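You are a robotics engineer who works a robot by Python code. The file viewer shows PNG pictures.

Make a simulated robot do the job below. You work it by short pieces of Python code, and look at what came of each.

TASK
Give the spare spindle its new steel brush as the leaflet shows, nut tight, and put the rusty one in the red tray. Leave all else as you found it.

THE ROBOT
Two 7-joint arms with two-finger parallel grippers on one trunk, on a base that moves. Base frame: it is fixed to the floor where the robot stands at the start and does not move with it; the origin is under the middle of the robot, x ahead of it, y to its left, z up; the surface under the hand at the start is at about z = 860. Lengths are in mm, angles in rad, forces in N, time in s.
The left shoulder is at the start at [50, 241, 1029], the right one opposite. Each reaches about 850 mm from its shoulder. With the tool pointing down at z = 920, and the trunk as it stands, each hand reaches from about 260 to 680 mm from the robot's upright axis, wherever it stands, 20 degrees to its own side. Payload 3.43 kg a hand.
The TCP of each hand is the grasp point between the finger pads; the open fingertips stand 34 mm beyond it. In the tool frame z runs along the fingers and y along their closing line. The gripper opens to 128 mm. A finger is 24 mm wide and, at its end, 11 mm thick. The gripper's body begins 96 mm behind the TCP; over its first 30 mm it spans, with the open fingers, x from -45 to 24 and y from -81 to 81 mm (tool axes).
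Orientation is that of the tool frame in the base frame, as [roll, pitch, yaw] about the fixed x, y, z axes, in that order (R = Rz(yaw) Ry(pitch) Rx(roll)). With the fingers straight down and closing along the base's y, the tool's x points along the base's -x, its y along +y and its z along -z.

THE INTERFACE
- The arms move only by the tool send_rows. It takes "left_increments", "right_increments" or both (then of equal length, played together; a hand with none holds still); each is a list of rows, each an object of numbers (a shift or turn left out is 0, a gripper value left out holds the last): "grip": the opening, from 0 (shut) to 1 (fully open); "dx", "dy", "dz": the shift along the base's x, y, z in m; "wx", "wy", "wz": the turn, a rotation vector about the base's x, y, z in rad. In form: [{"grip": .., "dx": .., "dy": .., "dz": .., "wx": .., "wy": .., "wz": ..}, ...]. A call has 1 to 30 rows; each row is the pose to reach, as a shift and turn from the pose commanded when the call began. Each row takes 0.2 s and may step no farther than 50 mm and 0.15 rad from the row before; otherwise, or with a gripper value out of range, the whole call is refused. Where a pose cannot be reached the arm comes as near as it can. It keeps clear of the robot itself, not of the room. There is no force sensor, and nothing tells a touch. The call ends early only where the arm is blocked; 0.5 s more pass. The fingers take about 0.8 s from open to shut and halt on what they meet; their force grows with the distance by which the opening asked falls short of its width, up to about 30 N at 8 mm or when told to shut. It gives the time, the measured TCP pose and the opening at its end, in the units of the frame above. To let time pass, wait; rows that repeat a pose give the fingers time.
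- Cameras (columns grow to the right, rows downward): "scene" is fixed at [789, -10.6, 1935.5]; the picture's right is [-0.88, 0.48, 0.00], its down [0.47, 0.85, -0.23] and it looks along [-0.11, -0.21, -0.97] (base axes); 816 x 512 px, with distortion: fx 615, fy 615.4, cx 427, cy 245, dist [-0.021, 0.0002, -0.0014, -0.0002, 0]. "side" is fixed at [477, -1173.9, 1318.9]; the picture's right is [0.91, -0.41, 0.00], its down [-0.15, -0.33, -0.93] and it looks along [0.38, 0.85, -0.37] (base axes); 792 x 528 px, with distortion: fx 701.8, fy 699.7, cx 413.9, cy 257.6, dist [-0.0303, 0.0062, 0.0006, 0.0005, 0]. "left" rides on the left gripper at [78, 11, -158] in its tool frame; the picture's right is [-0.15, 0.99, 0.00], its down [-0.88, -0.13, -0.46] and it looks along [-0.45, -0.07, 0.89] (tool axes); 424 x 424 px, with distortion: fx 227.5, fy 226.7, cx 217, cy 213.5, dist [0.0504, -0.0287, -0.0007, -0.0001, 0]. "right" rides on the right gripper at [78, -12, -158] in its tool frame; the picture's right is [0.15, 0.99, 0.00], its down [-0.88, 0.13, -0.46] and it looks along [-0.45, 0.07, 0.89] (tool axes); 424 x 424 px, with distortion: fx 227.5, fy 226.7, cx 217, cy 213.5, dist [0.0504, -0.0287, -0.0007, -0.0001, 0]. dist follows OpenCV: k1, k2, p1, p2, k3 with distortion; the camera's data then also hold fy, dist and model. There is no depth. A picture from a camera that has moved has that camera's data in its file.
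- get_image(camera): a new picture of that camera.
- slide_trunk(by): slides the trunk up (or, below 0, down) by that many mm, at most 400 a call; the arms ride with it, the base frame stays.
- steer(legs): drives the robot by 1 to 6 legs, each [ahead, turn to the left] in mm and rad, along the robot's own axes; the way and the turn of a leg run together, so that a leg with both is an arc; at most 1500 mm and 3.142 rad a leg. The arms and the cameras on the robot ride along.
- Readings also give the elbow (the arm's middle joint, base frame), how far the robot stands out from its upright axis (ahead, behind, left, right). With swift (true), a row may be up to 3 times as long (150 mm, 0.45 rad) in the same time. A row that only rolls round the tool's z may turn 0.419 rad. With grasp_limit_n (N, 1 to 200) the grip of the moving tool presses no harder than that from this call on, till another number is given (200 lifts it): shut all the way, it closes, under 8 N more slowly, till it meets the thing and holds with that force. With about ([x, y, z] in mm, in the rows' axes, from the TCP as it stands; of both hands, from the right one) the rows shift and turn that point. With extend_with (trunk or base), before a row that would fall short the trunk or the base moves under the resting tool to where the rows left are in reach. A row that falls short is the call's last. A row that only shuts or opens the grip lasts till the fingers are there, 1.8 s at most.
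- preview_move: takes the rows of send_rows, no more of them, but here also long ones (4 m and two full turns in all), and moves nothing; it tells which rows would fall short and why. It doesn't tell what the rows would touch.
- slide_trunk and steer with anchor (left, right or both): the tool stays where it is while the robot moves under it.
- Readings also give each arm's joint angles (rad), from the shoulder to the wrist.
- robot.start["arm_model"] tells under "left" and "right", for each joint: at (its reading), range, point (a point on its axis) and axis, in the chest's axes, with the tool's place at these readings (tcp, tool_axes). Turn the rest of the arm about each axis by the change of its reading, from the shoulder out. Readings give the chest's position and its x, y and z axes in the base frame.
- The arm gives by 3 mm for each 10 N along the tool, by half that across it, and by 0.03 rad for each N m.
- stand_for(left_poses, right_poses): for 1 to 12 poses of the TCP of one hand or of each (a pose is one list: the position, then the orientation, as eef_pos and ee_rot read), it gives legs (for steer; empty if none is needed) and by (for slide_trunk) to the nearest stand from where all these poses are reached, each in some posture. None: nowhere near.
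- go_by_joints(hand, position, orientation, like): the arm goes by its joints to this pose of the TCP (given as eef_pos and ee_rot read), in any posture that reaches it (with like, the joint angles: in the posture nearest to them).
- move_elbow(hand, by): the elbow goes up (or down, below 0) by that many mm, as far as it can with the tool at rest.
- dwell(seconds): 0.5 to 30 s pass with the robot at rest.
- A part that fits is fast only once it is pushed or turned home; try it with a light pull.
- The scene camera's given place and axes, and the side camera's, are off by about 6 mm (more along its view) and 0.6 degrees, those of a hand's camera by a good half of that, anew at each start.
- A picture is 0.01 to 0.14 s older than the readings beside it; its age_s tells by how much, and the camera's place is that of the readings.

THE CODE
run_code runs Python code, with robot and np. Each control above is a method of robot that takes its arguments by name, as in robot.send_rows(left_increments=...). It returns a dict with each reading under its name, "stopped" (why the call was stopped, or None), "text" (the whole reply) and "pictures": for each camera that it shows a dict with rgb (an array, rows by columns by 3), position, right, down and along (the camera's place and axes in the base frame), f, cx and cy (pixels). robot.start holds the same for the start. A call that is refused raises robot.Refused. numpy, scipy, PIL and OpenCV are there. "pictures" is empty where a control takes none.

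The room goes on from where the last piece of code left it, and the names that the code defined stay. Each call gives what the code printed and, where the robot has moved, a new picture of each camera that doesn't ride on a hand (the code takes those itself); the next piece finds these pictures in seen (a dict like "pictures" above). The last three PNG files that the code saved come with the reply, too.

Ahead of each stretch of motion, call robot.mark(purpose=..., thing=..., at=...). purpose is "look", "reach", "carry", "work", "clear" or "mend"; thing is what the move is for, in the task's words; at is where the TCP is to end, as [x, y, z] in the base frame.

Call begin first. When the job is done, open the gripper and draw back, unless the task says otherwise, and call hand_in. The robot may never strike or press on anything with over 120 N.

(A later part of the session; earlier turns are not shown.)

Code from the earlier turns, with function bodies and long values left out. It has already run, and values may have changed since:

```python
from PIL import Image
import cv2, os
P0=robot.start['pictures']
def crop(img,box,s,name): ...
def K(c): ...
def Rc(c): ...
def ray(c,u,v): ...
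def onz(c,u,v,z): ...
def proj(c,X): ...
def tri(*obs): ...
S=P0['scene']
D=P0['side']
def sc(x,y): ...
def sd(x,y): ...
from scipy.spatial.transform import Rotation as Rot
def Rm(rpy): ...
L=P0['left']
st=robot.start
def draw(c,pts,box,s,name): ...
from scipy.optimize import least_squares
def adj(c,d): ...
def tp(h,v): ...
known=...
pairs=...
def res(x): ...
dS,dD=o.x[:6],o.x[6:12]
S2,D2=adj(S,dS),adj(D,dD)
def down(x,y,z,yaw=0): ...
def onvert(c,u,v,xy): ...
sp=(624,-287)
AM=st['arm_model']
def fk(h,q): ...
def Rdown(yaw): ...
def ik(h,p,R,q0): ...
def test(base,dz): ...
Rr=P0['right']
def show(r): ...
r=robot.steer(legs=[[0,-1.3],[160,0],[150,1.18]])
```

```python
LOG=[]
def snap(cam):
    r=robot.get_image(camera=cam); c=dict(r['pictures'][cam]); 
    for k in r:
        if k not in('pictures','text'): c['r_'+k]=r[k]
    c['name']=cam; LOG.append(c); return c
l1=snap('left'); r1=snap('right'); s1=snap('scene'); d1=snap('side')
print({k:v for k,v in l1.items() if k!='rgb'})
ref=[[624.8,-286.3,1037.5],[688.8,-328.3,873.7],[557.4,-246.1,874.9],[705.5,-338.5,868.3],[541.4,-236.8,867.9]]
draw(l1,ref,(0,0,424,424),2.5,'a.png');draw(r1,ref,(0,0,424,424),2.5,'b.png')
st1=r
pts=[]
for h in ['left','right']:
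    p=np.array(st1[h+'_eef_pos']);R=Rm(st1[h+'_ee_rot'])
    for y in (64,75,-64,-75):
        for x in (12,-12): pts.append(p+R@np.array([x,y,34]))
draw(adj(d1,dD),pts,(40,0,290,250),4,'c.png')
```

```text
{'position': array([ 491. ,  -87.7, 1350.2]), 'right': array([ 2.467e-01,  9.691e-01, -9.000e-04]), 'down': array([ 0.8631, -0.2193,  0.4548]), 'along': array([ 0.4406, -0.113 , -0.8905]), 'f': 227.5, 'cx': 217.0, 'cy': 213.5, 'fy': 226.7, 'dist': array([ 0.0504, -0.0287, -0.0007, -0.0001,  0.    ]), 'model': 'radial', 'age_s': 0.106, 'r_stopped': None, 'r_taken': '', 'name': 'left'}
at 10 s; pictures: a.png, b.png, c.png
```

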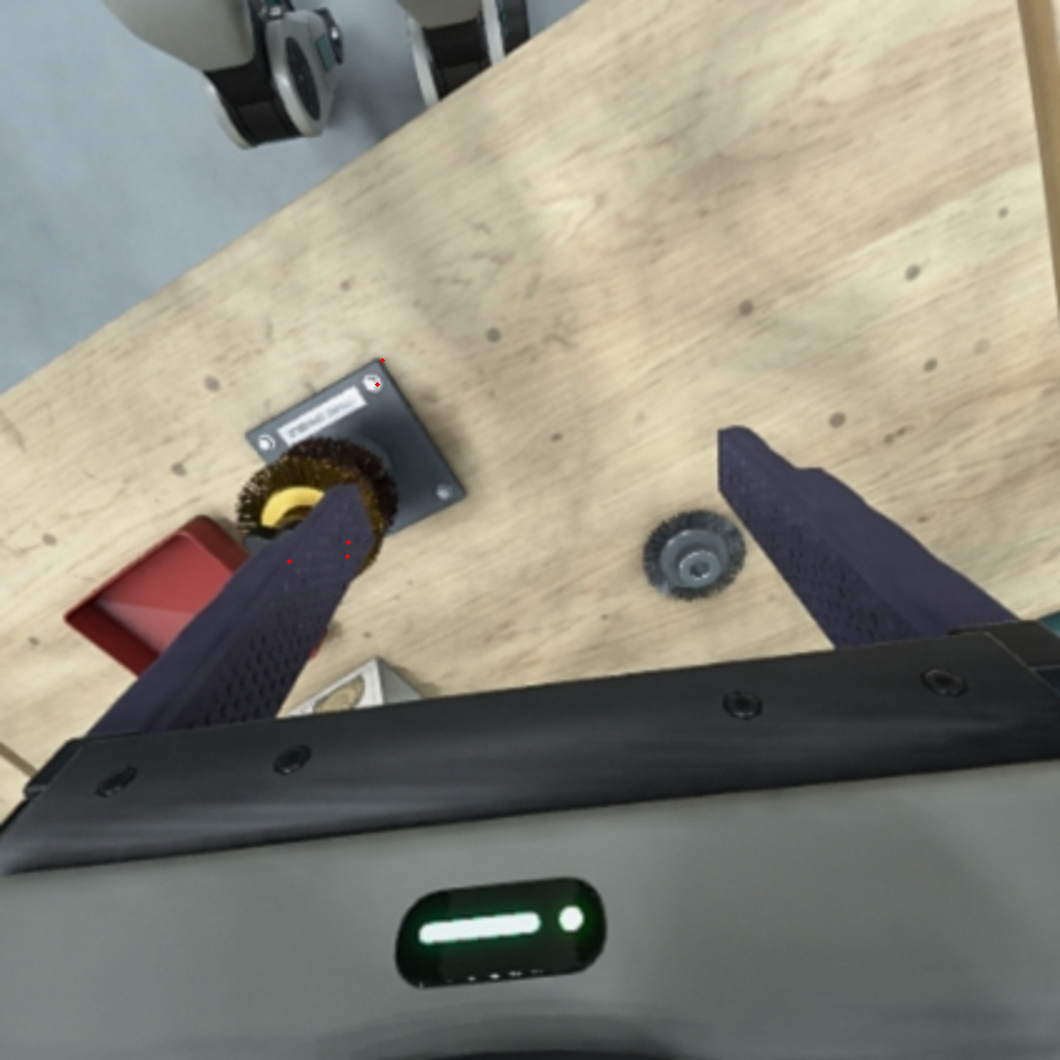

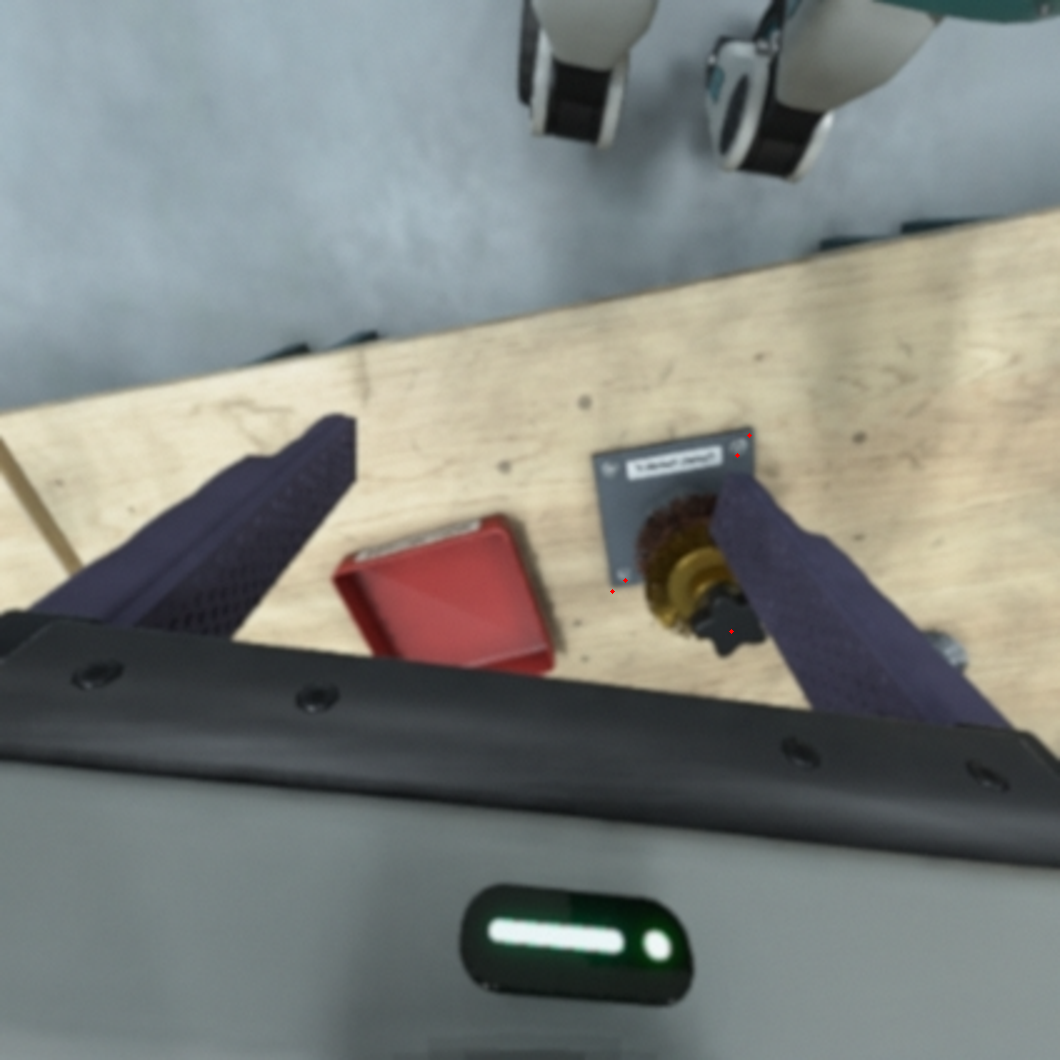

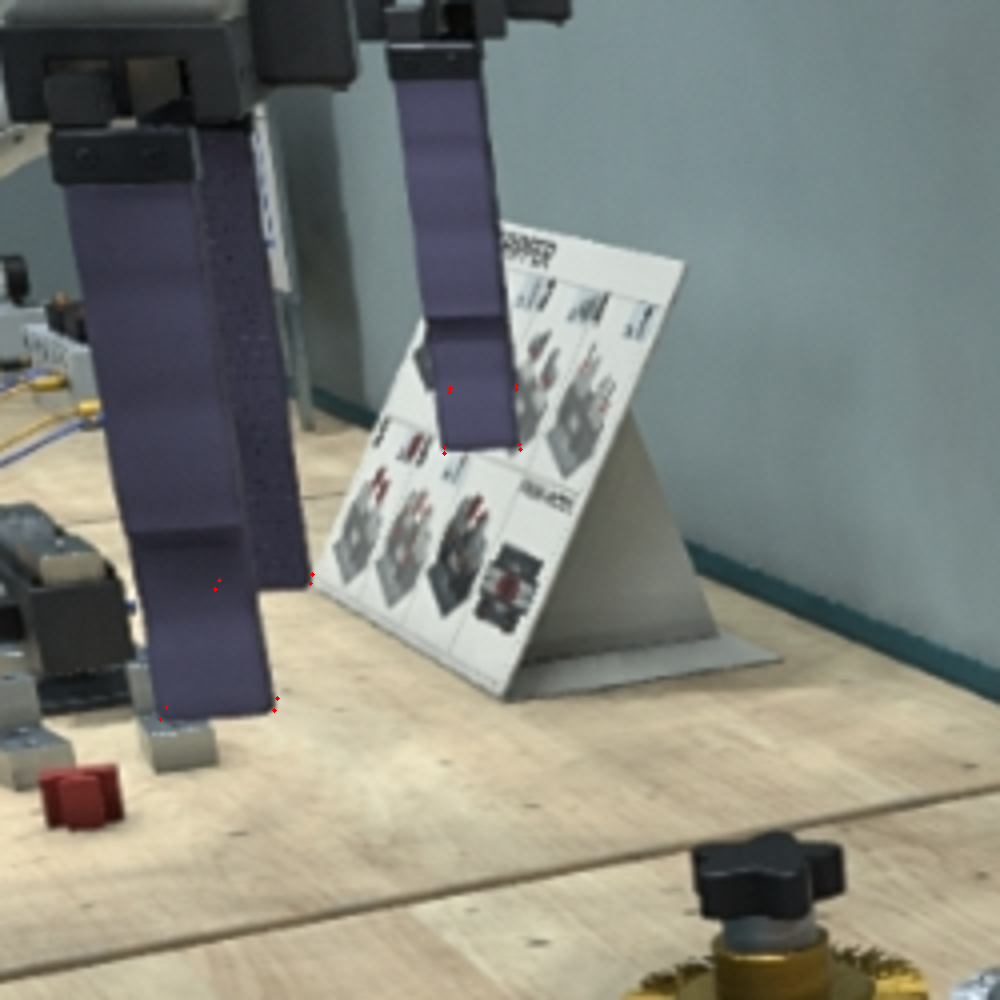

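```python
from scipy import ndimage as ndi
def gray(c): return cv2.cvtColor(np.asarray(c['rgb']).astype(np.uint8),cv2.COLOR_RGB2GRAY).astype(np.float32)
def woodmask(c):
    a=np.asarray(c['rgb']).astype(np.float32);a=cv2.GaussianBlur(a,(0,0),1.0)
    return (a[...,0]>a[...,2]+8)&(a[...,1]>a[...,2]+4)&(a[...,1]>0.8*a[...,0])&(a.mean(2)>95)&(a[...,2]>0.58*a[...,0])
X0m,Y0m,NX,NY=330,-760,760,1000
gx,gy=np.meshgrid(np.arange(NX)+X0m,np.arange(NY)+Y0m,indexing='ij')
def fproj(c,X):
    Y=(np.asarray(X,float)-np.array(c['position']))@Rc(c).T
    z=np.maximum(Y[...,2],1e-3);x=Y[...,0]/z;y=Y[...,1]/z;r2=np.minimum(x*x+y*y,3)
    k1,k2,p1,p2,_=c['dist'];f=1+k1*r2+k2*r2*r2
    return np.stack([c['f']*(x*f+2*p1*x*y+p2*(r2+2*x*x))+c['cx'],c['fy']*(y*f+p1*(r2+2*y*y)+2*p2*x*y)+c['cy']],-1)
def ortho(c,z):
    uv=fproj(c,np.stack([gx,gy,np.full(gx.shape,z)],-1)).astype(np.float32)
    g=cv2.remap(gray(c),uv[...,0],uv[...,1],cv2.INTER_CUBIC);m=cv2.remap(woodmask(c).astype(np.float32),uv[...,0],uv[...,1],cv2.INTER_LINEAR)>0.99
    g=np.log(np.maximum(g,5));mf=m.astype(np.float32)
    hp=cv2.GaussianBlur(g,(0,0),1.8)-cv2.GaussianBlur(g*mf,(0,0),9)/np.maximum(cv2.GaussianBlur(mf,(0,0),9),1e-3)
    m=ndi.binary_erosion(m,iterations=5)
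    return (hp*m).astype(np.float32),m
ZT=859.
ref_o,ref_m=ortho(S2,ZT)
det=-ndi.gaussian_laplace(-ref_o,4)
hxx=ndi.gaussian_filter(ref_o,3.5,order=(2,0));hyy=ndi.gaussian_filter(ref_o,3.5,order=(0,2));hxy=ndi.gaussian_filter(ref_o,3.5,order=(1,1))
dh=(hxx*hyy-hxy**2)*(hxx>0)*ndi.binary_erosion(ref_m,iterations=12)
pk=np.argwhere((dh==ndi.maximum_filter(dh,25))&(dh>0));pk=sorted(pk,key=lambda p:-dh[tuple(p)])[:70]
KN=[p for p in pk if 30<p[0]<NX-30 and 30<p[1]<NY-30]
KN_S=[fproj(S2,[p[0]+X0m,p[1]+Y0m,ZT]) for p in KN]
def match(c,W=14,sr=12,thr=0.75):
    o,m=ortho(c,ZT);out=[]
    for i,p in enumerate(KN):
        T=ref_o[p[0]-W:p[0]+W+1,p[1]-W:p[1]+W+1];I=o[p[0]-W-sr:p[0]+W+sr+1,p[1]-W-sr:p[1]+W+sr+1]
        cc=cv2.matchTemplate(I,T,cv2.TM_CCOEFF_NORMED);a,b=np.unravel_index(cc.argmax(),cc.shape)
        if cc[a,b]<thr or a in(0,2*sr) or b in(0,2*sr): continue
        q=(p[0]+a-sr,p[1]+b-sr)
        if m[q[0]-W:q[0]+W+1,q[1]-W:q[1]+W+1].mean()<0.93: continue
        da=.5*(cc[a-1,b]-cc[a+1,b])/(cc[a-1,b]-2*cc[a,b]+cc[a+1,b]);db=.5*(cc[a,b-1]-cc[a,b+1])/(cc[a,b-1]-2*cc[a,b]+cc[a,b+1])
        out.append((i,fproj(c,[q[0]+da+X0m,q[1]+db+Y0m,ZT]),(round(a-sr+da,1),round(b-sr+db,1)),round(float(cc[a,b]),2)))
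    return out
SHOTS=[]
for c,n in [(L,'left'),(Rr,'right'),(l1,'left'),(r1,'right')]:
    m=match(c);print(n,[(i,float(d[0]),float(d[1]),s) for i,_,d,s in m]);SHOTS.append((n,c,m))
mD=match(D2);print('side',[(i,float(d[0]),float(d[1]),s) for i,_,d,s in mD])
vis=np.clip(128+ref_o*600,0,255).astype(np.uint8);vis=cv2.cvtColor(vis,cv2.COLOR_GRAY2RGB)
for i,p in enumerate(KN): cv2.putText(vis,str(i),(int(p[1])+8,int(p[0])),0,.4,(255,0,0))
Image.fromarray(vis).save('a.png')
def topview(c,ctr,z,half=35,s=10):
    # base x up, base y left
    a=(np.arange(2*half*s)+.5)/s-half
    X,Y=np.meshgrid(ctr[0]-a,ctr[1]-a,indexing='ij')
    uv=fproj(c,np.stack([X,Y,np.full(X.shape,z)],-1)).astype(np.float32)
    return cv2.remap(np.asarray(c['rgb']).astype(np.uint8),uv[...,0],uv[...,1],cv2.INTER_CUBIC)
Image.fromarray(np.hstack([topview(S2,(624.8,-286.3),1037.5),topview(S2,(793.4,-12.1),890.6)])).save('b.png')
```

```text
left [(0, -2.7, -1.3, 0.99), (1, -0.8, -2.2, 0.99), (27, 3.3, -7.6, 0.93), (42, 1.1, -6.0, 0.99), (45, 0.9, -6.1, 0.99), (57, 1.1, -6.1, 0.99), (60, -2.2, -2.7, 0.99), (61, 1.5, -6.1, 0.97)]
right [(16, -6.6, -2.9, 0.98), (21, -6.1, -2.1, 0.99), (42, -6.5, -2.6, 0.97), (45, -6.7, -2.8, 0.98), (57, -6.6, -3.4, 0.97), (61, -6.6, -3.1, 0.97)]
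left [(0, -5.5, -4.1, 0.99), (1, -4.3, -3.4, 0.99), (2, -2.4, -3.7, 0.99), (3, -5.8, -3.6, 0.99), (4, 0.8, -5.2, 0.99), (6, -0.1, -5.1, 1.0), (7, -5.2, -2.9, 1.0), (8, 3.8, -7.4, 0.99), (9, 2.4, -6.7, 0.99), (11, -0.0, -2.7, 0.98), (14, -2.6, -2.8, 0.99), (16, -1.6, -4.1, 0.98), (17, -5.9, -2.9, 0.99), (18, -2.6, -1.7, 0.98), (21, -3.1, -4.1, 0.99), (22, 2.7, -7.2, 0.96), (24, -3.4, -2.9, 0.99), (25, 0.4, -4.9, 0.98), (26, -0.4, -3.2, 0.96), (28, -1.6, -1.7, 0.98), (29, -1.7, -1.8, 0.98), (30, -4.0, -4.0, 0.97), (33, -1.1, -1.8, 0.95), (34, -4.9, -1.6, 0.96), (35, 1.2, -5.6, 0.98), (37, -2.3, -3.4, 0.95), (39, 1.9, -6.7, 0.98), (40, -1.7, -1.5, 0.97), (42, -2.6, -4.0, 0.99), (43, -0.4, -2.7, 0.94), (45, -2.5, -3.8, 0.98), (46, 1.2, -6.2, 0.97), (47, 0.6, -5.1, 0.97), (48, -0.7, -4.9, 0.99), (54, 0.1, -1.9, 0.93), (55, -5.8, -2.6, 0.96), (56, -2.7, -3.3, 0.99), (57, -2.4, -3.7, 0.99), (58, -2.2, -2.3, 0.98), (59, -2.4, -2.1, 0.97), (60, -4.1, -4.5, 0.98), (61, -2.1, -3.9, 0.97), (63, -2.6, -3.2, 0.99), (64, -3.5, -4.2, 0.98), (67, -3.7, -3.0, 0.95), (68, -0.3, -4.8, 0.99)]
right [(2, -5.3, 2.8, 0.99), (4, -5.6, 0.7, 0.98), (6, -5.7, 0.9, 0.99), (11, -5.4, 0.3, 0.94), (12, -5.6, 0.3, 0.92), (14, -4.8, 2.7, 0.95), (16, -5.7, 2.3, 0.98), (21, -5.5, 4.8, 0.97), (24, -4.2, 3.3, 0.98), (25, -6.0, 0.8, 0.98), (26, -5.3, 0.7, 0.86), (29, -4.7, -0.2, 0.75), (31, -6.1, 0.6, 0.98), (35, -6.0, 0.7, 0.97), (36, -6.4, 0.6, 0.91), (37, -5.1, 2.8, 0.89), (38, -6.1, 0.6, 0.93), (41, -6.0, 0.9, 0.98), (42, -5.6, 3.1, 0.98), (45, -5.8, 3.6, 0.98), (46, -6.0, 0.5, 0.95), (47, -5.4, 0.6, 0.96), (48, -5.7, 1.2, 0.97), (49, -6.1, 0.7, 0.98), (50, -6.2, 0.8, 0.96), (52, -6.2, 0.4, 0.94), (56, -4.9, 3.7, 0.97), (57, -5.8, 2.8, 0.98), (61, -5.7, 2.8, 0.91), (63, -5.0, 3.0, 0.96), (68, -5.7, 1.5, 0.94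)]
side [(0, -0.2, -0.3, 0.99), (1, -0.3, -0.3, 0.99), (2, -0.5, -0.5, 0.98), (4, -0.6, -0.2, 0.99), (6, -0.7, -0.4, 0.99), (8, -1.1, -0.1, 1.0), (9, -0.9, 0.0, 1.0), (10, -0.7, -0.5, 0.99), (13, 1.5, 0.0, 0.95), (15, -0.6, -0.6, 0.97), (16, -0.4, -0.8, 0.98), (18, 0.4, -0.2, 0.98), (19, -0.3, -0.5, 0.99), (21, -0.4, -0.5, 0.98), (22, -0.9, -0.1, 1.0), (23, -1.0, 0.1, 0.99), (25, -0.9, -0.1, 0.98), (28, 0.2, -0.6, 0.99), (29, 0.1, -0.6, 0.99), (30, -0.4, -0.6, 0.95), (32, -1.1, -0.0, 0.99), (33, 0.2, 0.0, 0.96), (34, 1.0, 0.6, 0.91), (35, -0.9, -0.1, 0.99), (39, -0.9, -0.3, 0.99), (40, 0.3, -0.5, 0.98), (42, -0.5, -0.6, 0.98), (43, -0.2, -0.1, 0.96), (44, -0.8, -0.2, 0.98), (45, -0.8, -0.7, 0.98), (46, -0.9, -0.1, 0.98), (47, -0.8, 0.0, 0.97), (48, -0.6, -0.7, 0.97), (49, -0.2, 0.2, 0.94), (50, -0.7, 0.1, 0.99), (52, -0.9, 0.4, 0.98), (53, 0.6, 0.4, 0.94), (55, 0.9, 0.2, 0.91), (56, -0.2, -0.0, 0.98), (57, -0.7, -1.0, 0.98), (58, 0.1, 0.1, 0.98), (59, 0.5, -0.1, 0.98), (60, -0.3, -0.4, 0.98), (61, -0.7, -0.7, 0.98), (63, -0.6, 0.0, 0.97), (64, -0.4, -1.0, 0.98), (66, -0.9, -0.4, 0.99), (67, 0.0, 0.3, 0.97), (68, -0.7, -0.0, 0.96)]
at 10 s; pictures: a.png, b.png
```

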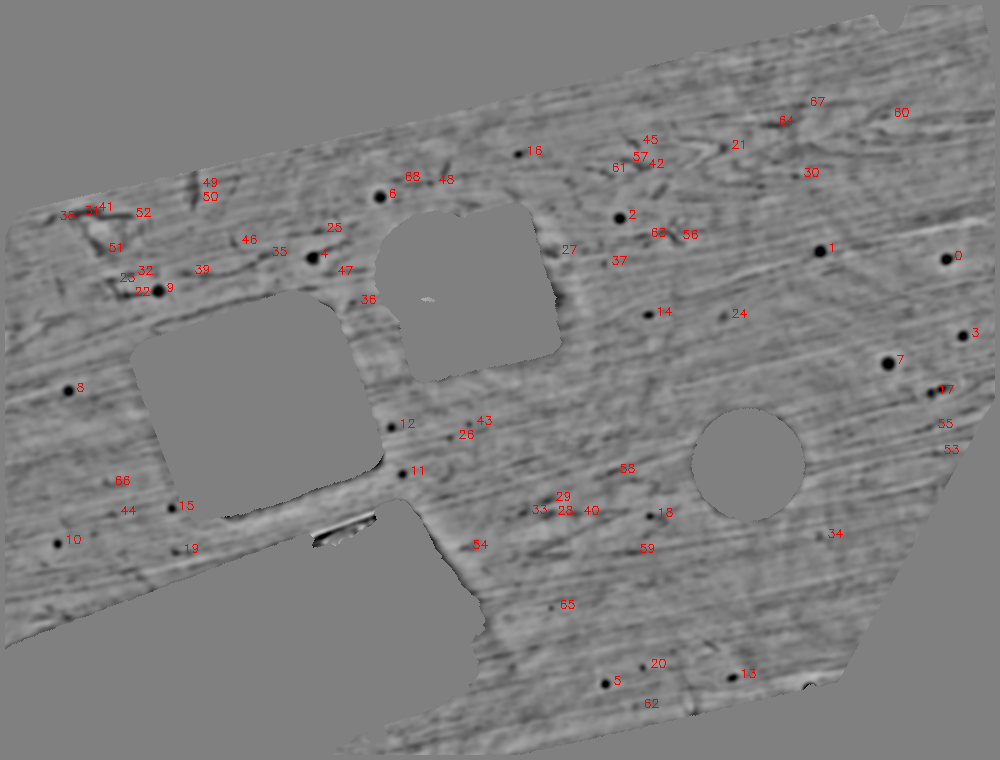

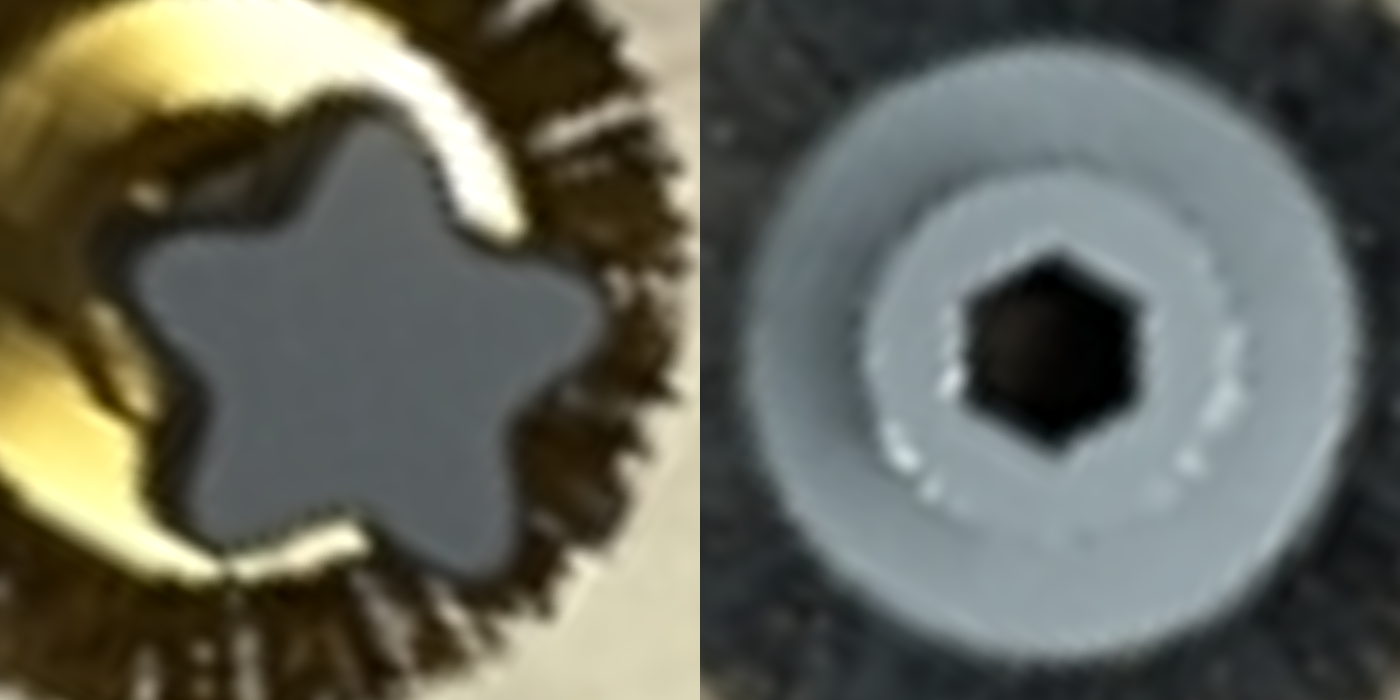

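```python
from scipy.sparse import lil_matrix
def adjh(c,d):   # correction in the camera's own frame
    R=Rc(c);c2=dict(c);c2['position']=np.array(c['position'])+R.T@d[:3]
    R2=Rot.from_rotvec(d[3:6]).as_matrix()@R;c2['right'],c2['down'],c2['along']=R2;return c2
TCPc={'left':np.array([78,11,-158.]),'right':np.array([78,-12,-158.])}
def noisy(c,n,e):  # reading noise: shift and turn about the TCP
    if 'tcp' in c: p=c['tcp']
    else: p=np.array(c['position'])+np.array([0,0,-158.])
    Q=Rot.from_rotvec(e[3:]).as_matrix();c2=dict(c);c2['position']=p+e[:3]+Q@(np.array(c['position'])-p)
    c2['right'],c2['down'],c2['along']=Rc(c)@Q.T;return c2
def tp1(s,h,v): return np.array(s[h+'_eef_pos'])+Rm(s[h+'_ee_rot'])@np.array(v,float)
known2=known+[('D',tp1(st1,'right',[-12,-75,34]),(40+273/4-.4,712/4-.4)),('D',tp1(st1,'right',[12,-75,34]),(40+157/4-.4,719/4-.4)),('D',tp1(st1,'right',[-12,64,34]),(40+310/4-.4,587/4-.4)),('D',tp1(st1,'left',[-12,-75,34]),(40+519/4-.4,448/4-.4)),('D',tp1(st1,'left',[12,-75,34]),(40+444/4-.4,451/4-.4))]
CAL={}
def bundle(verbose=True):
    ns=len(SHOTS);nk=len(KN)
    def unpack(x): return x[:6],x[6:12],{'left':x[12:18],'right':x[18:24]},x[24],x[25:25+6*ns].reshape(-1,6)
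    KS=np.array(KN_S)
    def res(x):
        a,b,dh,z,E=unpack(x);cS,cD=adj(S,a),adj(D,b)
        un=cv2.undistortPoints(KS[:,None,:],K(cS),np.array(cS['dist']))[:,0];dd=np.c_[un,np.ones(nk)]@Rc(cS)
        X=cS['position']+dd*((z-cS['position'][2])/dd[:,2])[:,None]
        r=[a[:3]/5,a[3:]/.008,b[:3]/5,b[3:]/.008,[(z-860)/3]]
        for h in dh: r+= [dh[h][:3]/2.5,dh[h][3:]/.005]
        for n,P,uv in known2: r.append((fproj({'S':cS,'D':cD}[n],P)-uv)/(2.0 if n=='S' else 1.2))
        r.append(((fproj(cD,X[[m[0] for m in mD]])-np.array([m[1] for m in mD]))/.25).ravel())
        for (n,c,m),e in zip(SHOTS,E):
            r+=[e[:3]/.9,e[3:]/.002]
            cc=adjh(noisy(c,n,e),dh[n])
            r.append(((fproj(cc,X[[k[0] for k in m]])-np.array([k[1] for k in m]))/.25).ravel())
        return np.concatenate(r)
    x0=np.zeros(25+6*ns);x0[24]=859
    if 'x' in CAL: x0[:len(CAL['x'])]=CAL['x']
    xs=np.r_[np.tile([1,1,1,.002,.002,.002],4),1,np.tile([1,1,1,.002,.002,.002],ns)]
    o=least_squares(res,x0,x_scale=xs,loss='soft_l1',f_scale=2)
    a,b,dh,z,E=unpack(o.x);CAL.update(x=o.x,S=a,D=b,H=dh,z=z,E=E)
    sd_=np.sqrt(np.diag(np.linalg.inv(o.jac.T@o.jac)))
    if verbose:
        np.set_printoptions(suppress=True,linewidth=160)
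        print('rms',np.sqrt((o.fun**2).mean()).round(2),'z',z.round(1),sd_[24].round(1));print('S',a.round(4),'\nD',b.round(4));print('L',dh['left'].round(4),sd_[12:18].round(4));print('R',dh['right'].round(4),sd_[18:24].round(4));print(E.round(4))
bundle()
S3,D3=adj(S,CAL['S']),adj(D,CAL['D'])
def px(c,X): return tuple(fproj(c,X))
print('nut',tri((S3,*px(S2,[623.3,-287.4,1037.5])),(D3,*sd(362,122)[1:])))
print('new',tri((S3,*px(S2,[793.2,-12.6,890.6])),(D3,*sd(722,239)[1:])))
print([tri((S3,*a[1:]),(D3,*b[1:])) for a,b in pairs[2:6]])
```

```text
rms 0.47 z 859.2 0.8
S [-5.5735 -3.8693  6.0808  0.0079  0.0041 -0.    ] 
D [ 5.3689  3.781  -1.3983 -0.002  -0.0049 -0.004 ]
L [-0.1966  0.8092  0.5868  0.     -0.0051 -0.0094] [1.3656 1.1174 0.9495 0.0019 0.0018 0.002 ]
R [1.1014 1.681  4.0062 0.0065 0.0019 0.0033] [1.4724 1.1704 1.0796 0.0024 0.0022 0.0021]
[[ 0.3438  0.1894 -0.2524  0.0014  0.0002  0.0002]
 [ 0.7151  0.9643  0.2973  0.0006 -0.0009  0.0008]
 [-0.2413 -0.2097  0.2316 -0.0002 -0.0003 -0.0009]
 [-0.3971 -0.6609 -0.588  -0.0011  0.0003 -0.0004]]
nut (array([ 623.5, -288.7, 1038.6]), [1.6, 1.6])
new (array([792.4, -13. , 891. ]), [0.0, 0.0])
[(array([ 704.9, -338.9,  868.7]), [0.4, 0.4]), (array([ 541. , -237.2,  868.4]), [0.2, 0.2]), (array([ 688.5, -328.8,  874.1]), [0.4, 0.4]), (array([ 557.1, -246.6,  875.4]), [0.7, 0.7])]
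at 10 s; pictures: none, as the robot has not moved
```

```python
def yaw_of(rpy,near):
    R=Rm(rpy);y=np.arctan2(-R[0,1],R[1,1]);return y+2*np.pi*np.round((near-y)/(2*np.pi))
def tilt_of(rpy):
    z=Rm(rpy)[:,2];return np.array([z[1],-z[0]])   # turn about x,y away from straight down
CMD={'left':dict(p=np.array([568.1,-107.2,1191.1]),yaw=-0.1035,t=np.zeros(2),g=1.0),'right':dict(p=np.array([478.9,-418.3,1186.0]),yaw=-0.1045,t=np.zeros(2),g=1.0)}
LAST={'r':st1};HIST=[]
def ease(n):
    u=np.arange(1,n+1)/n;return u
def seg(p0,y0,g0,p1,y1,g1,n,smooth=True):
    u=np.arange(1,n+1)/n
    if smooth and n>=4:
        v=np.minimum(np.minimum(np.arange(n)+.7,np.arange(n)[::-1]+.5),2.0);u=np.cumsum(v)/v.sum()
    return [(np.array(p0,float)+(np.array(p1,float)-np.array(p0,float))*a,y0+(y1-y0)*a,g0+(g1-g0)*a) for a in u]
def path(h,*wps,smooth=True):
    c=CMD[h];p,y,g=c['p'],c['yaw'],c['g'];out=[]
    for (p1,y1,g1,n) in wps:
        p1=p if p1 is None else np.array(p1,float);y1=y if y1 is None else y1;g1=g if g1 is None else g1
        out+=seg(p,y,g,p1,y1,g1,n,smooth);p,y,g=p1,y1,g1
    return out
def rows(h,W):
    c=CMD[h];out=[]
    for p,y,g in W:
        d=(np.array(p)-c['p'])/1000;w=(y-c['yaw']+np.pi)%(2*np.pi)-np.pi
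        out.append(dict(dx=float(d[0]),dy=float(d[1]),dz=float(d[2]),wz=float(w),grip=float(np.clip(g,0,1))))
    return out
def prep(left,right):
    n=max(len(left or []),len(right or []));kw={};Ws={}
    for h,W in(('left',left),('right',right)):
        if W: W=list(W)+[W[-1]]*(n-len(W));kw[h+'_increments']=rows(h,W);Ws[h]=W
    return kw,Ws
def rep(r,hs=('left','right')):
    for h in hs:
        c=CMD[h];p=np.array(r[h+'_eef_pos']);y=yaw_of(r[h+'_ee_rot'],c['yaw'])
        q=r[h+'_joint angles'];a,b,_=fk(h,q);A=np.array(r['chest axes']).T;pf=A@a+np.array(r['chest position'])
        print(f"{h} t={r['time_s']} cmd {c['p'].round(1)} {np.degrees(c['yaw']):.1f} | err {(p-c['p']).round(1)} fk {(pf-c['p']).round(1)} dyaw {y-c['yaw']:.4f} tilt {tilt_of(r[h+'_ee_rot']).round(3)} open {r[h+'_opening']} q {q} chestz {r['chest position'][2]}")
def go(left=None,right=None,**k):
    kw,Ws=prep(left,right);r=robot.send_rows(**kw,**k);LAST['r']=r
    for h,W in Ws.items(): CMD[h].update(p=np.array(W[-1][0],float),yaw=W[-1][1],g=W[-1][2])
    HIST.append((r['time_s'],{h:(CMD[h]['p'].copy(),CMD[h]['yaw'],r[h+'_eef_pos'],r[h+'_ee_rot'],r[h+'_opening']) for h in CMD}))
    if r['stopped']: print('STOPPED',r['stopped'],r['text'])
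    rep(r,list(Ws));return r
def pv(left=None,right=None):
    kw,_=prep(left,right);print(robot.preview_move(**kw)['text'])
def snap(cam):
    r=robot.get_image(camera=cam);c=dict(r['pictures'][cam]);c['name']=cam
    if cam in CMD:
        s=LAST['r'];c['tcp']=np.array(s[cam+'_eef_pos']);c['rot']=s[cam+'_ee_rot'];c['cmd']=(CMD[cam]['p'].copy(),CMD[cam]['yaw']);c['open']=s[cam+'_opening']
    LOG.append(c);return c
AX=np.array([623.,-288.]);rad=np.radians
WR=path('right',([*AX,1100],-0.1045-4.47,0.58,30),smooth=False)
WL=path('left',([560,-30,1130],None,None,8))
pv(WL,WR)
W2=WR[1::2]+seg(WR[-1][0],WR[-1][1],.58,[*AX,1050],rad(-274),.58,2)+seg([*AX,1050],rad(-274),.58,[*AX,1055],rad(14),.58,10)
pv(None,W2)
```

```text
right hand would fall short: row 22, 23, 24, 25, 26, 27, 28, 29, 30 (row 22: joint 6, 7 at its end (1 is at the shoulder); short by 4.0 mm and 1.815 rad; another posture of the arm reaches the last pose; with extend_with the robot looks for a place from which the rows are in reach)
right hand would fall short: row 11, 12, 13, 14, 15, 16, 17, 18, 19, 20, 21 (row 11: joint 6, 7 at its end (1 is at the shoulder); short by 5.0 mm and 1.815 rad; another posture of the arm reaches the last pose; with extend_with the robot looks for a place from which the rows are in reach)
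at 10 s; pictures: scene, side
```

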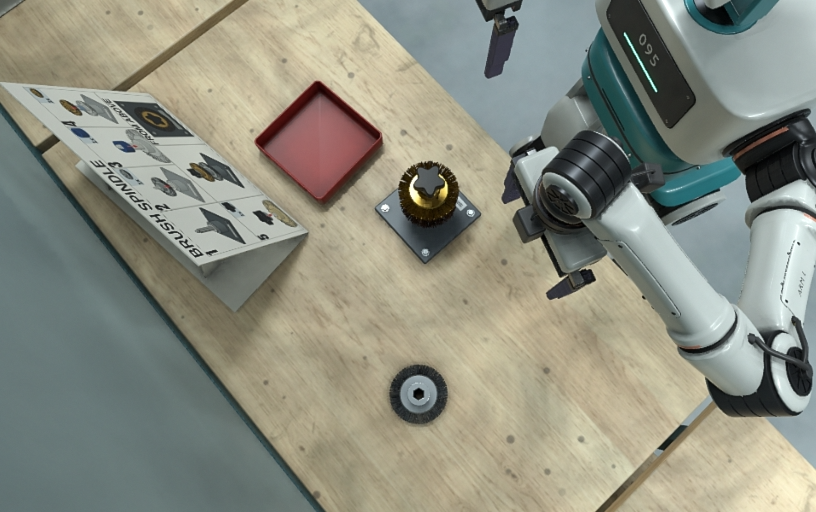

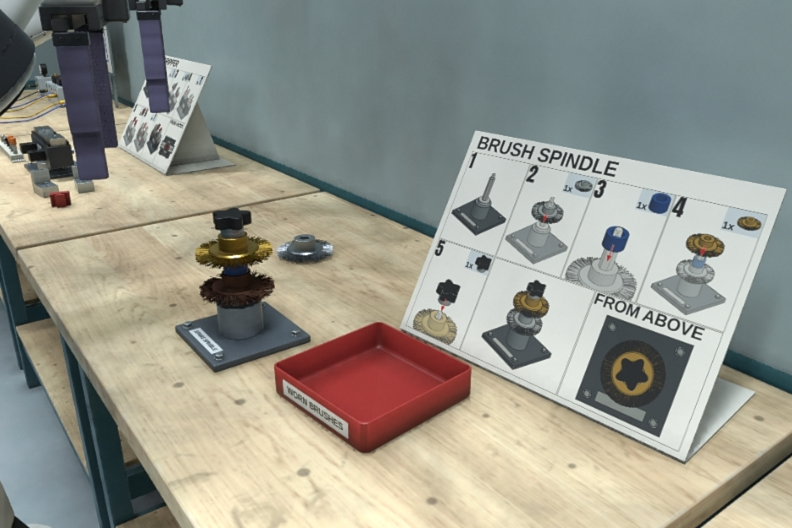

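```python
def rows(h,W):
    c=CMD[h];out=[]
    for p,y,g in W:
        d=(np.array(p)-c['p'])/1000
        out.append(dict(dx=float(d[0]),dy=float(d[1]),dz=float(d[2]),wz=float(y-c['yaw']),grip=float(np.clip(g,0,1))))
    return out
pv(WL,WR)
pv(None,W2)
```

```text
every row is in reach
every row is in reach
at 10 s; pictures: scene, side
```

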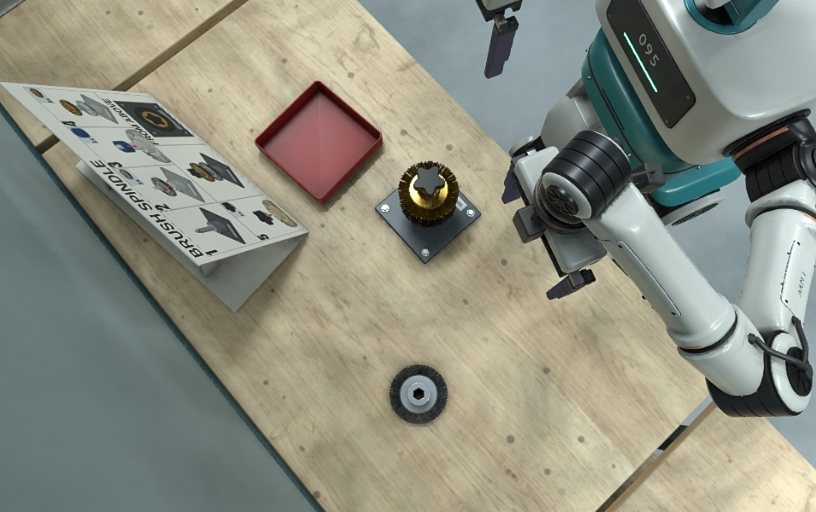

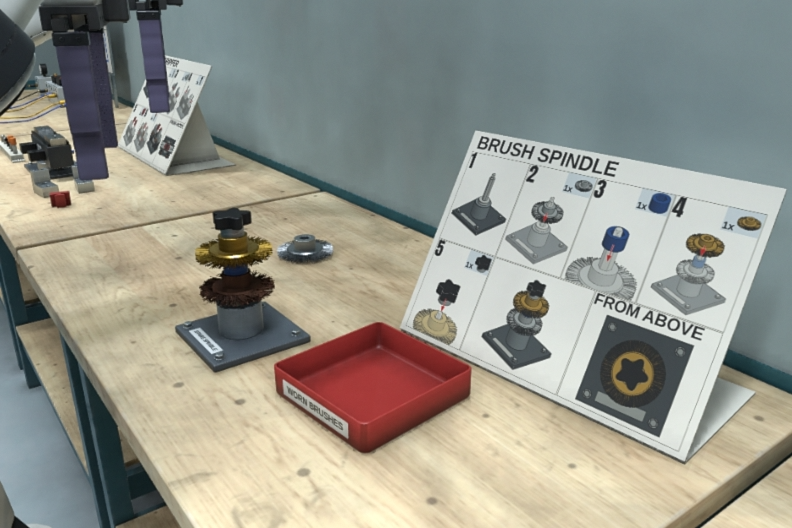

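```python
robot.mark(purpose='reach',thing='nut',at=[624,-288,1050])
WR=path('right',([*AX,1090],-0.1045-4.47,0.58,30),smooth=False)
r=go(WL,WR)
r2=snap('right');l2=snap('left');d2=snap('side')
for c in (r2,l2):
    m=match(c);print(len(m));SHOTS.append((c['name'],c,m))
bundle()
def cal(c):
    n=c['name']
    if n=='side': return adj(c,CAL['D'])
    if n=='scene': return adj(c,CAL['S'])
    for (nn,cc,m),e in zip(SHOTS,CAL['E']):
        if cc is c: return adjh(noisy(c,n,e),CAL['H'][n])
    return adjh(c,CAL['H'][n])
def circ(ctr,z,R,n=24): return [[ctr[0]+R*np.cos(a),ctr[1]+R*np.sin(a),z] for a in np.arange(n)*2*np.pi/n]
def tips(h,r=None):
    r=r or LAST['r'];o=r[h+'_opening']/2
    return [tp1(r,h,[x,y,34]) for x in(-12,12) for y in(-o,o)]
draw(cal(r2),circ(AX,1038.5,25)+[[*AX,1038.5]]+tips('right'),(110,110,330,330),4.5,'a.png')
draw(cal(d2),circ(AX,1038.5,25)+tips('right'),(150,110,330,330),4.5,'b.png')
Image.fromarray(topview(cal(r2),AX,1038.5)).save('c.png')
```

```text
left t=16.7 cmd [ 560.  -30. 1130.] -5.9 | err [-1.6 -0.7  0.2] fk [0.4 1.3 0.9] dyaw 0.0009 tilt [-0.002  0.   ] open 128.3 q [2.105, 0.976, -1.599, 1.909, -1.14, 1.854, -2.147] chestz 1178.5
right t=16.7 cmd [ 623. -288. 1090.] -262.1 | err [1.4 1.4 0.3] fk [1.6 2.6 0.9] dyaw -0.0041 tilt [0.002 0.003] open 74.0 q [2.339, -0.044, -2.258, 1.26, -0.583, 1.325, 2.213] chestz 1178.5
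27
25
rms 0.48 z 859.0 0.8
S [-5.8052 -2.9551  5.6848  0.0081  0.0041  0.0003] 
D [ 5.6783  5.1833 -1.6798 -0.002  -0.0049 -0.0037]
L [ 0.3301  0.686   0.4239 -0.0008 -0.0055 -0.0095] [0.9862 0.9564 0.8481 0.0017 0.0015 0.0018]
R [2.0056 1.2103 4.5433 0.007  0.001  0.0034] [0.8795 0.9031 0.9345 0.0018 0.0017 0.0018]
[[ 0.4735  0.3979 -0.2954  0.0014  0.      0.0006]
 [ 0.8744  0.8064  0.4739  0.0004 -0.0012  0.0007]
 [-0.0857  0.1049 -0.0687 -0.0005 -0.0008 -0.0006]
 [-0.3133 -0.6845 -0.3417 -0.0016  0.0004 -0.0005]
 [-0.1874 -0.2826 -0.4522 -0.0001  0.0007  0.0001]
 [-0.304  -0.4404  0.358   0.0004  0.001  -0.0004]]
at 17 s; pictures: scene, side, a.png, b.png, c.png
```

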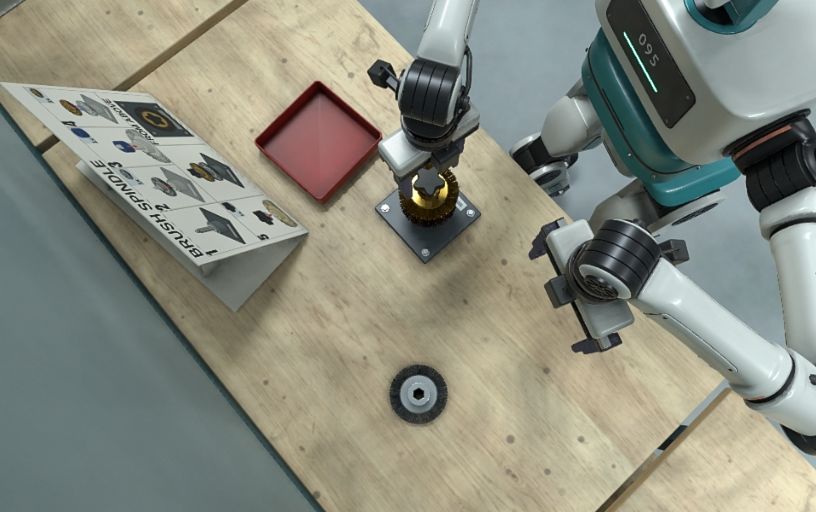

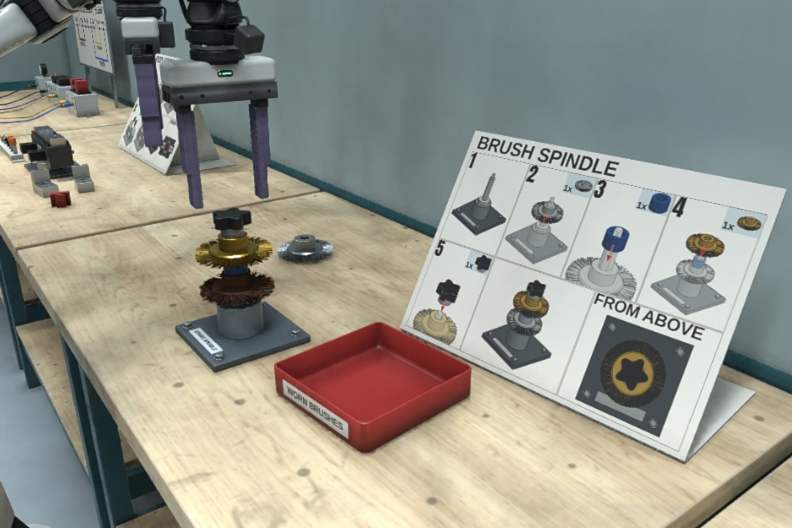

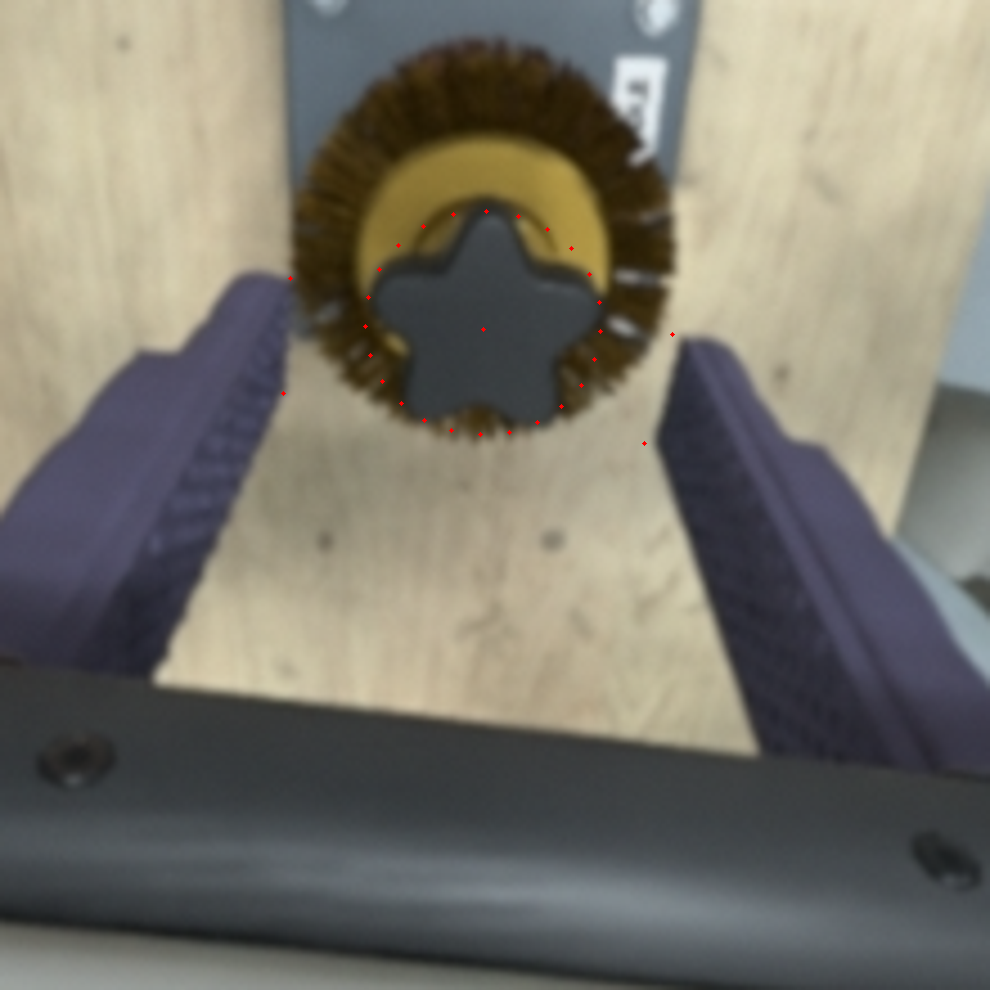

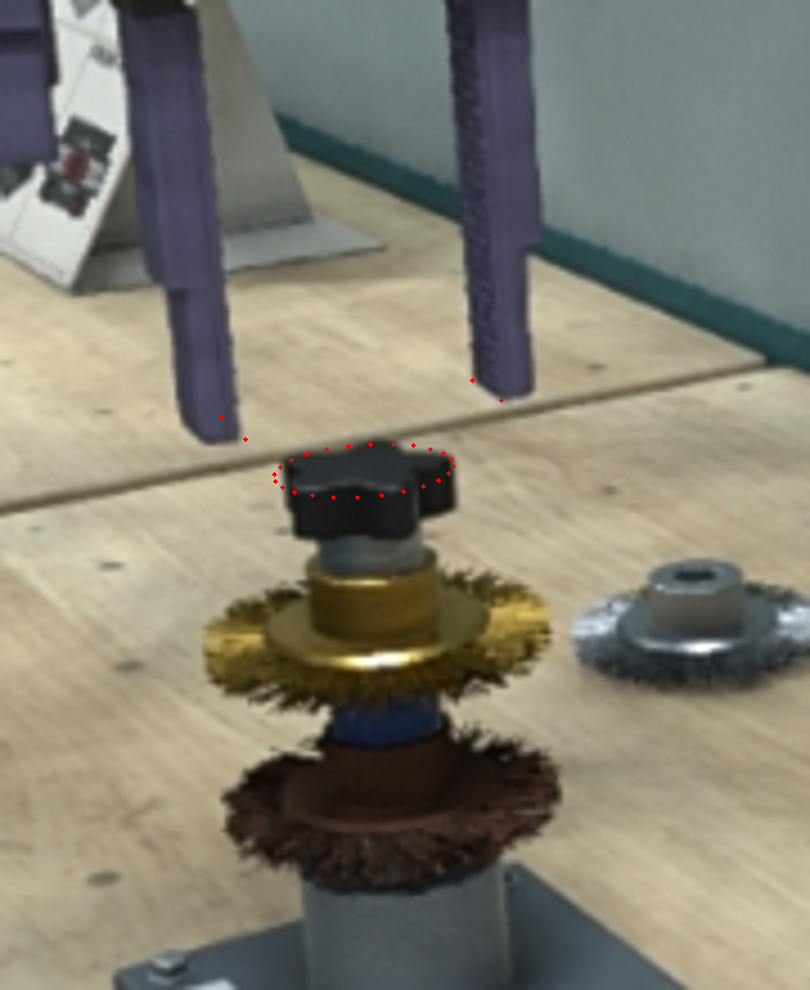

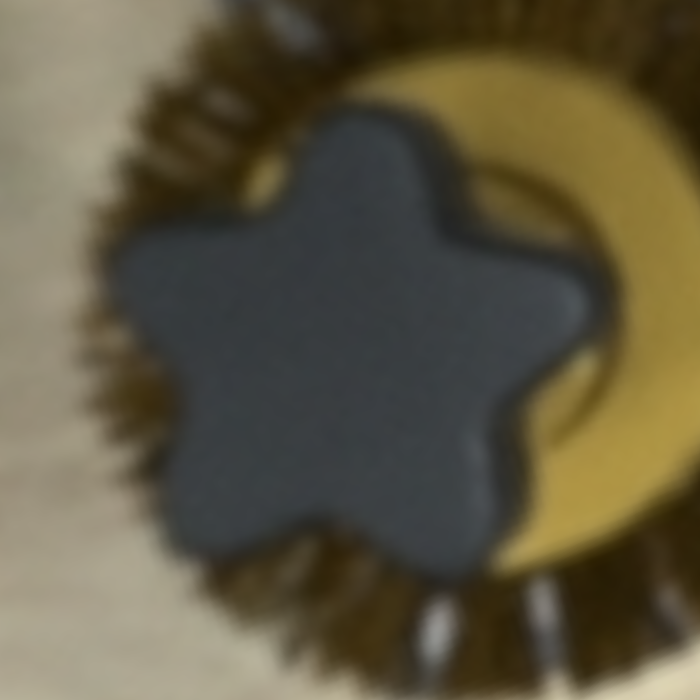

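```python
AX=np.array([622.6,-287.6]);BR=np.array([1.2,1.2])
def nutp(lobe,z,off=1.8): return np.array([*(AX-BR+off*np.array([np.cos(lobe),np.sin(lobe)])),z])
Y0=rad(-275)
W=path('right',(nutp(Y0-rad(90),1051),Y0,0.47,5))
W+=[(W[-1][0],Y0,0.47),(W[-1][0],Y0,0.0)]
r=go(None,W)
r3=snap('right');d3=snap('side')
draw(cal(r3),tips('right'),(110,110,330,330),4.5,'a.png')
draw(cal(d3),tips('right'),(150,110,330,330),4.5,'b.png')
```

```text
right t=19.0 cmd [ 623.2 -289.  1051. ] -275.0 | err [0.1 1.1 1.3] fk [2.1 1.3 0.5] dyaw 0.0011 tilt [0.    0.005] open 47.7 q [2.297, -0.049, -2.297, 1.318, -0.604, 1.229, 2.449] chestz 1178.4
at 19 s; pictures: scene, side, a.png, b.png
```

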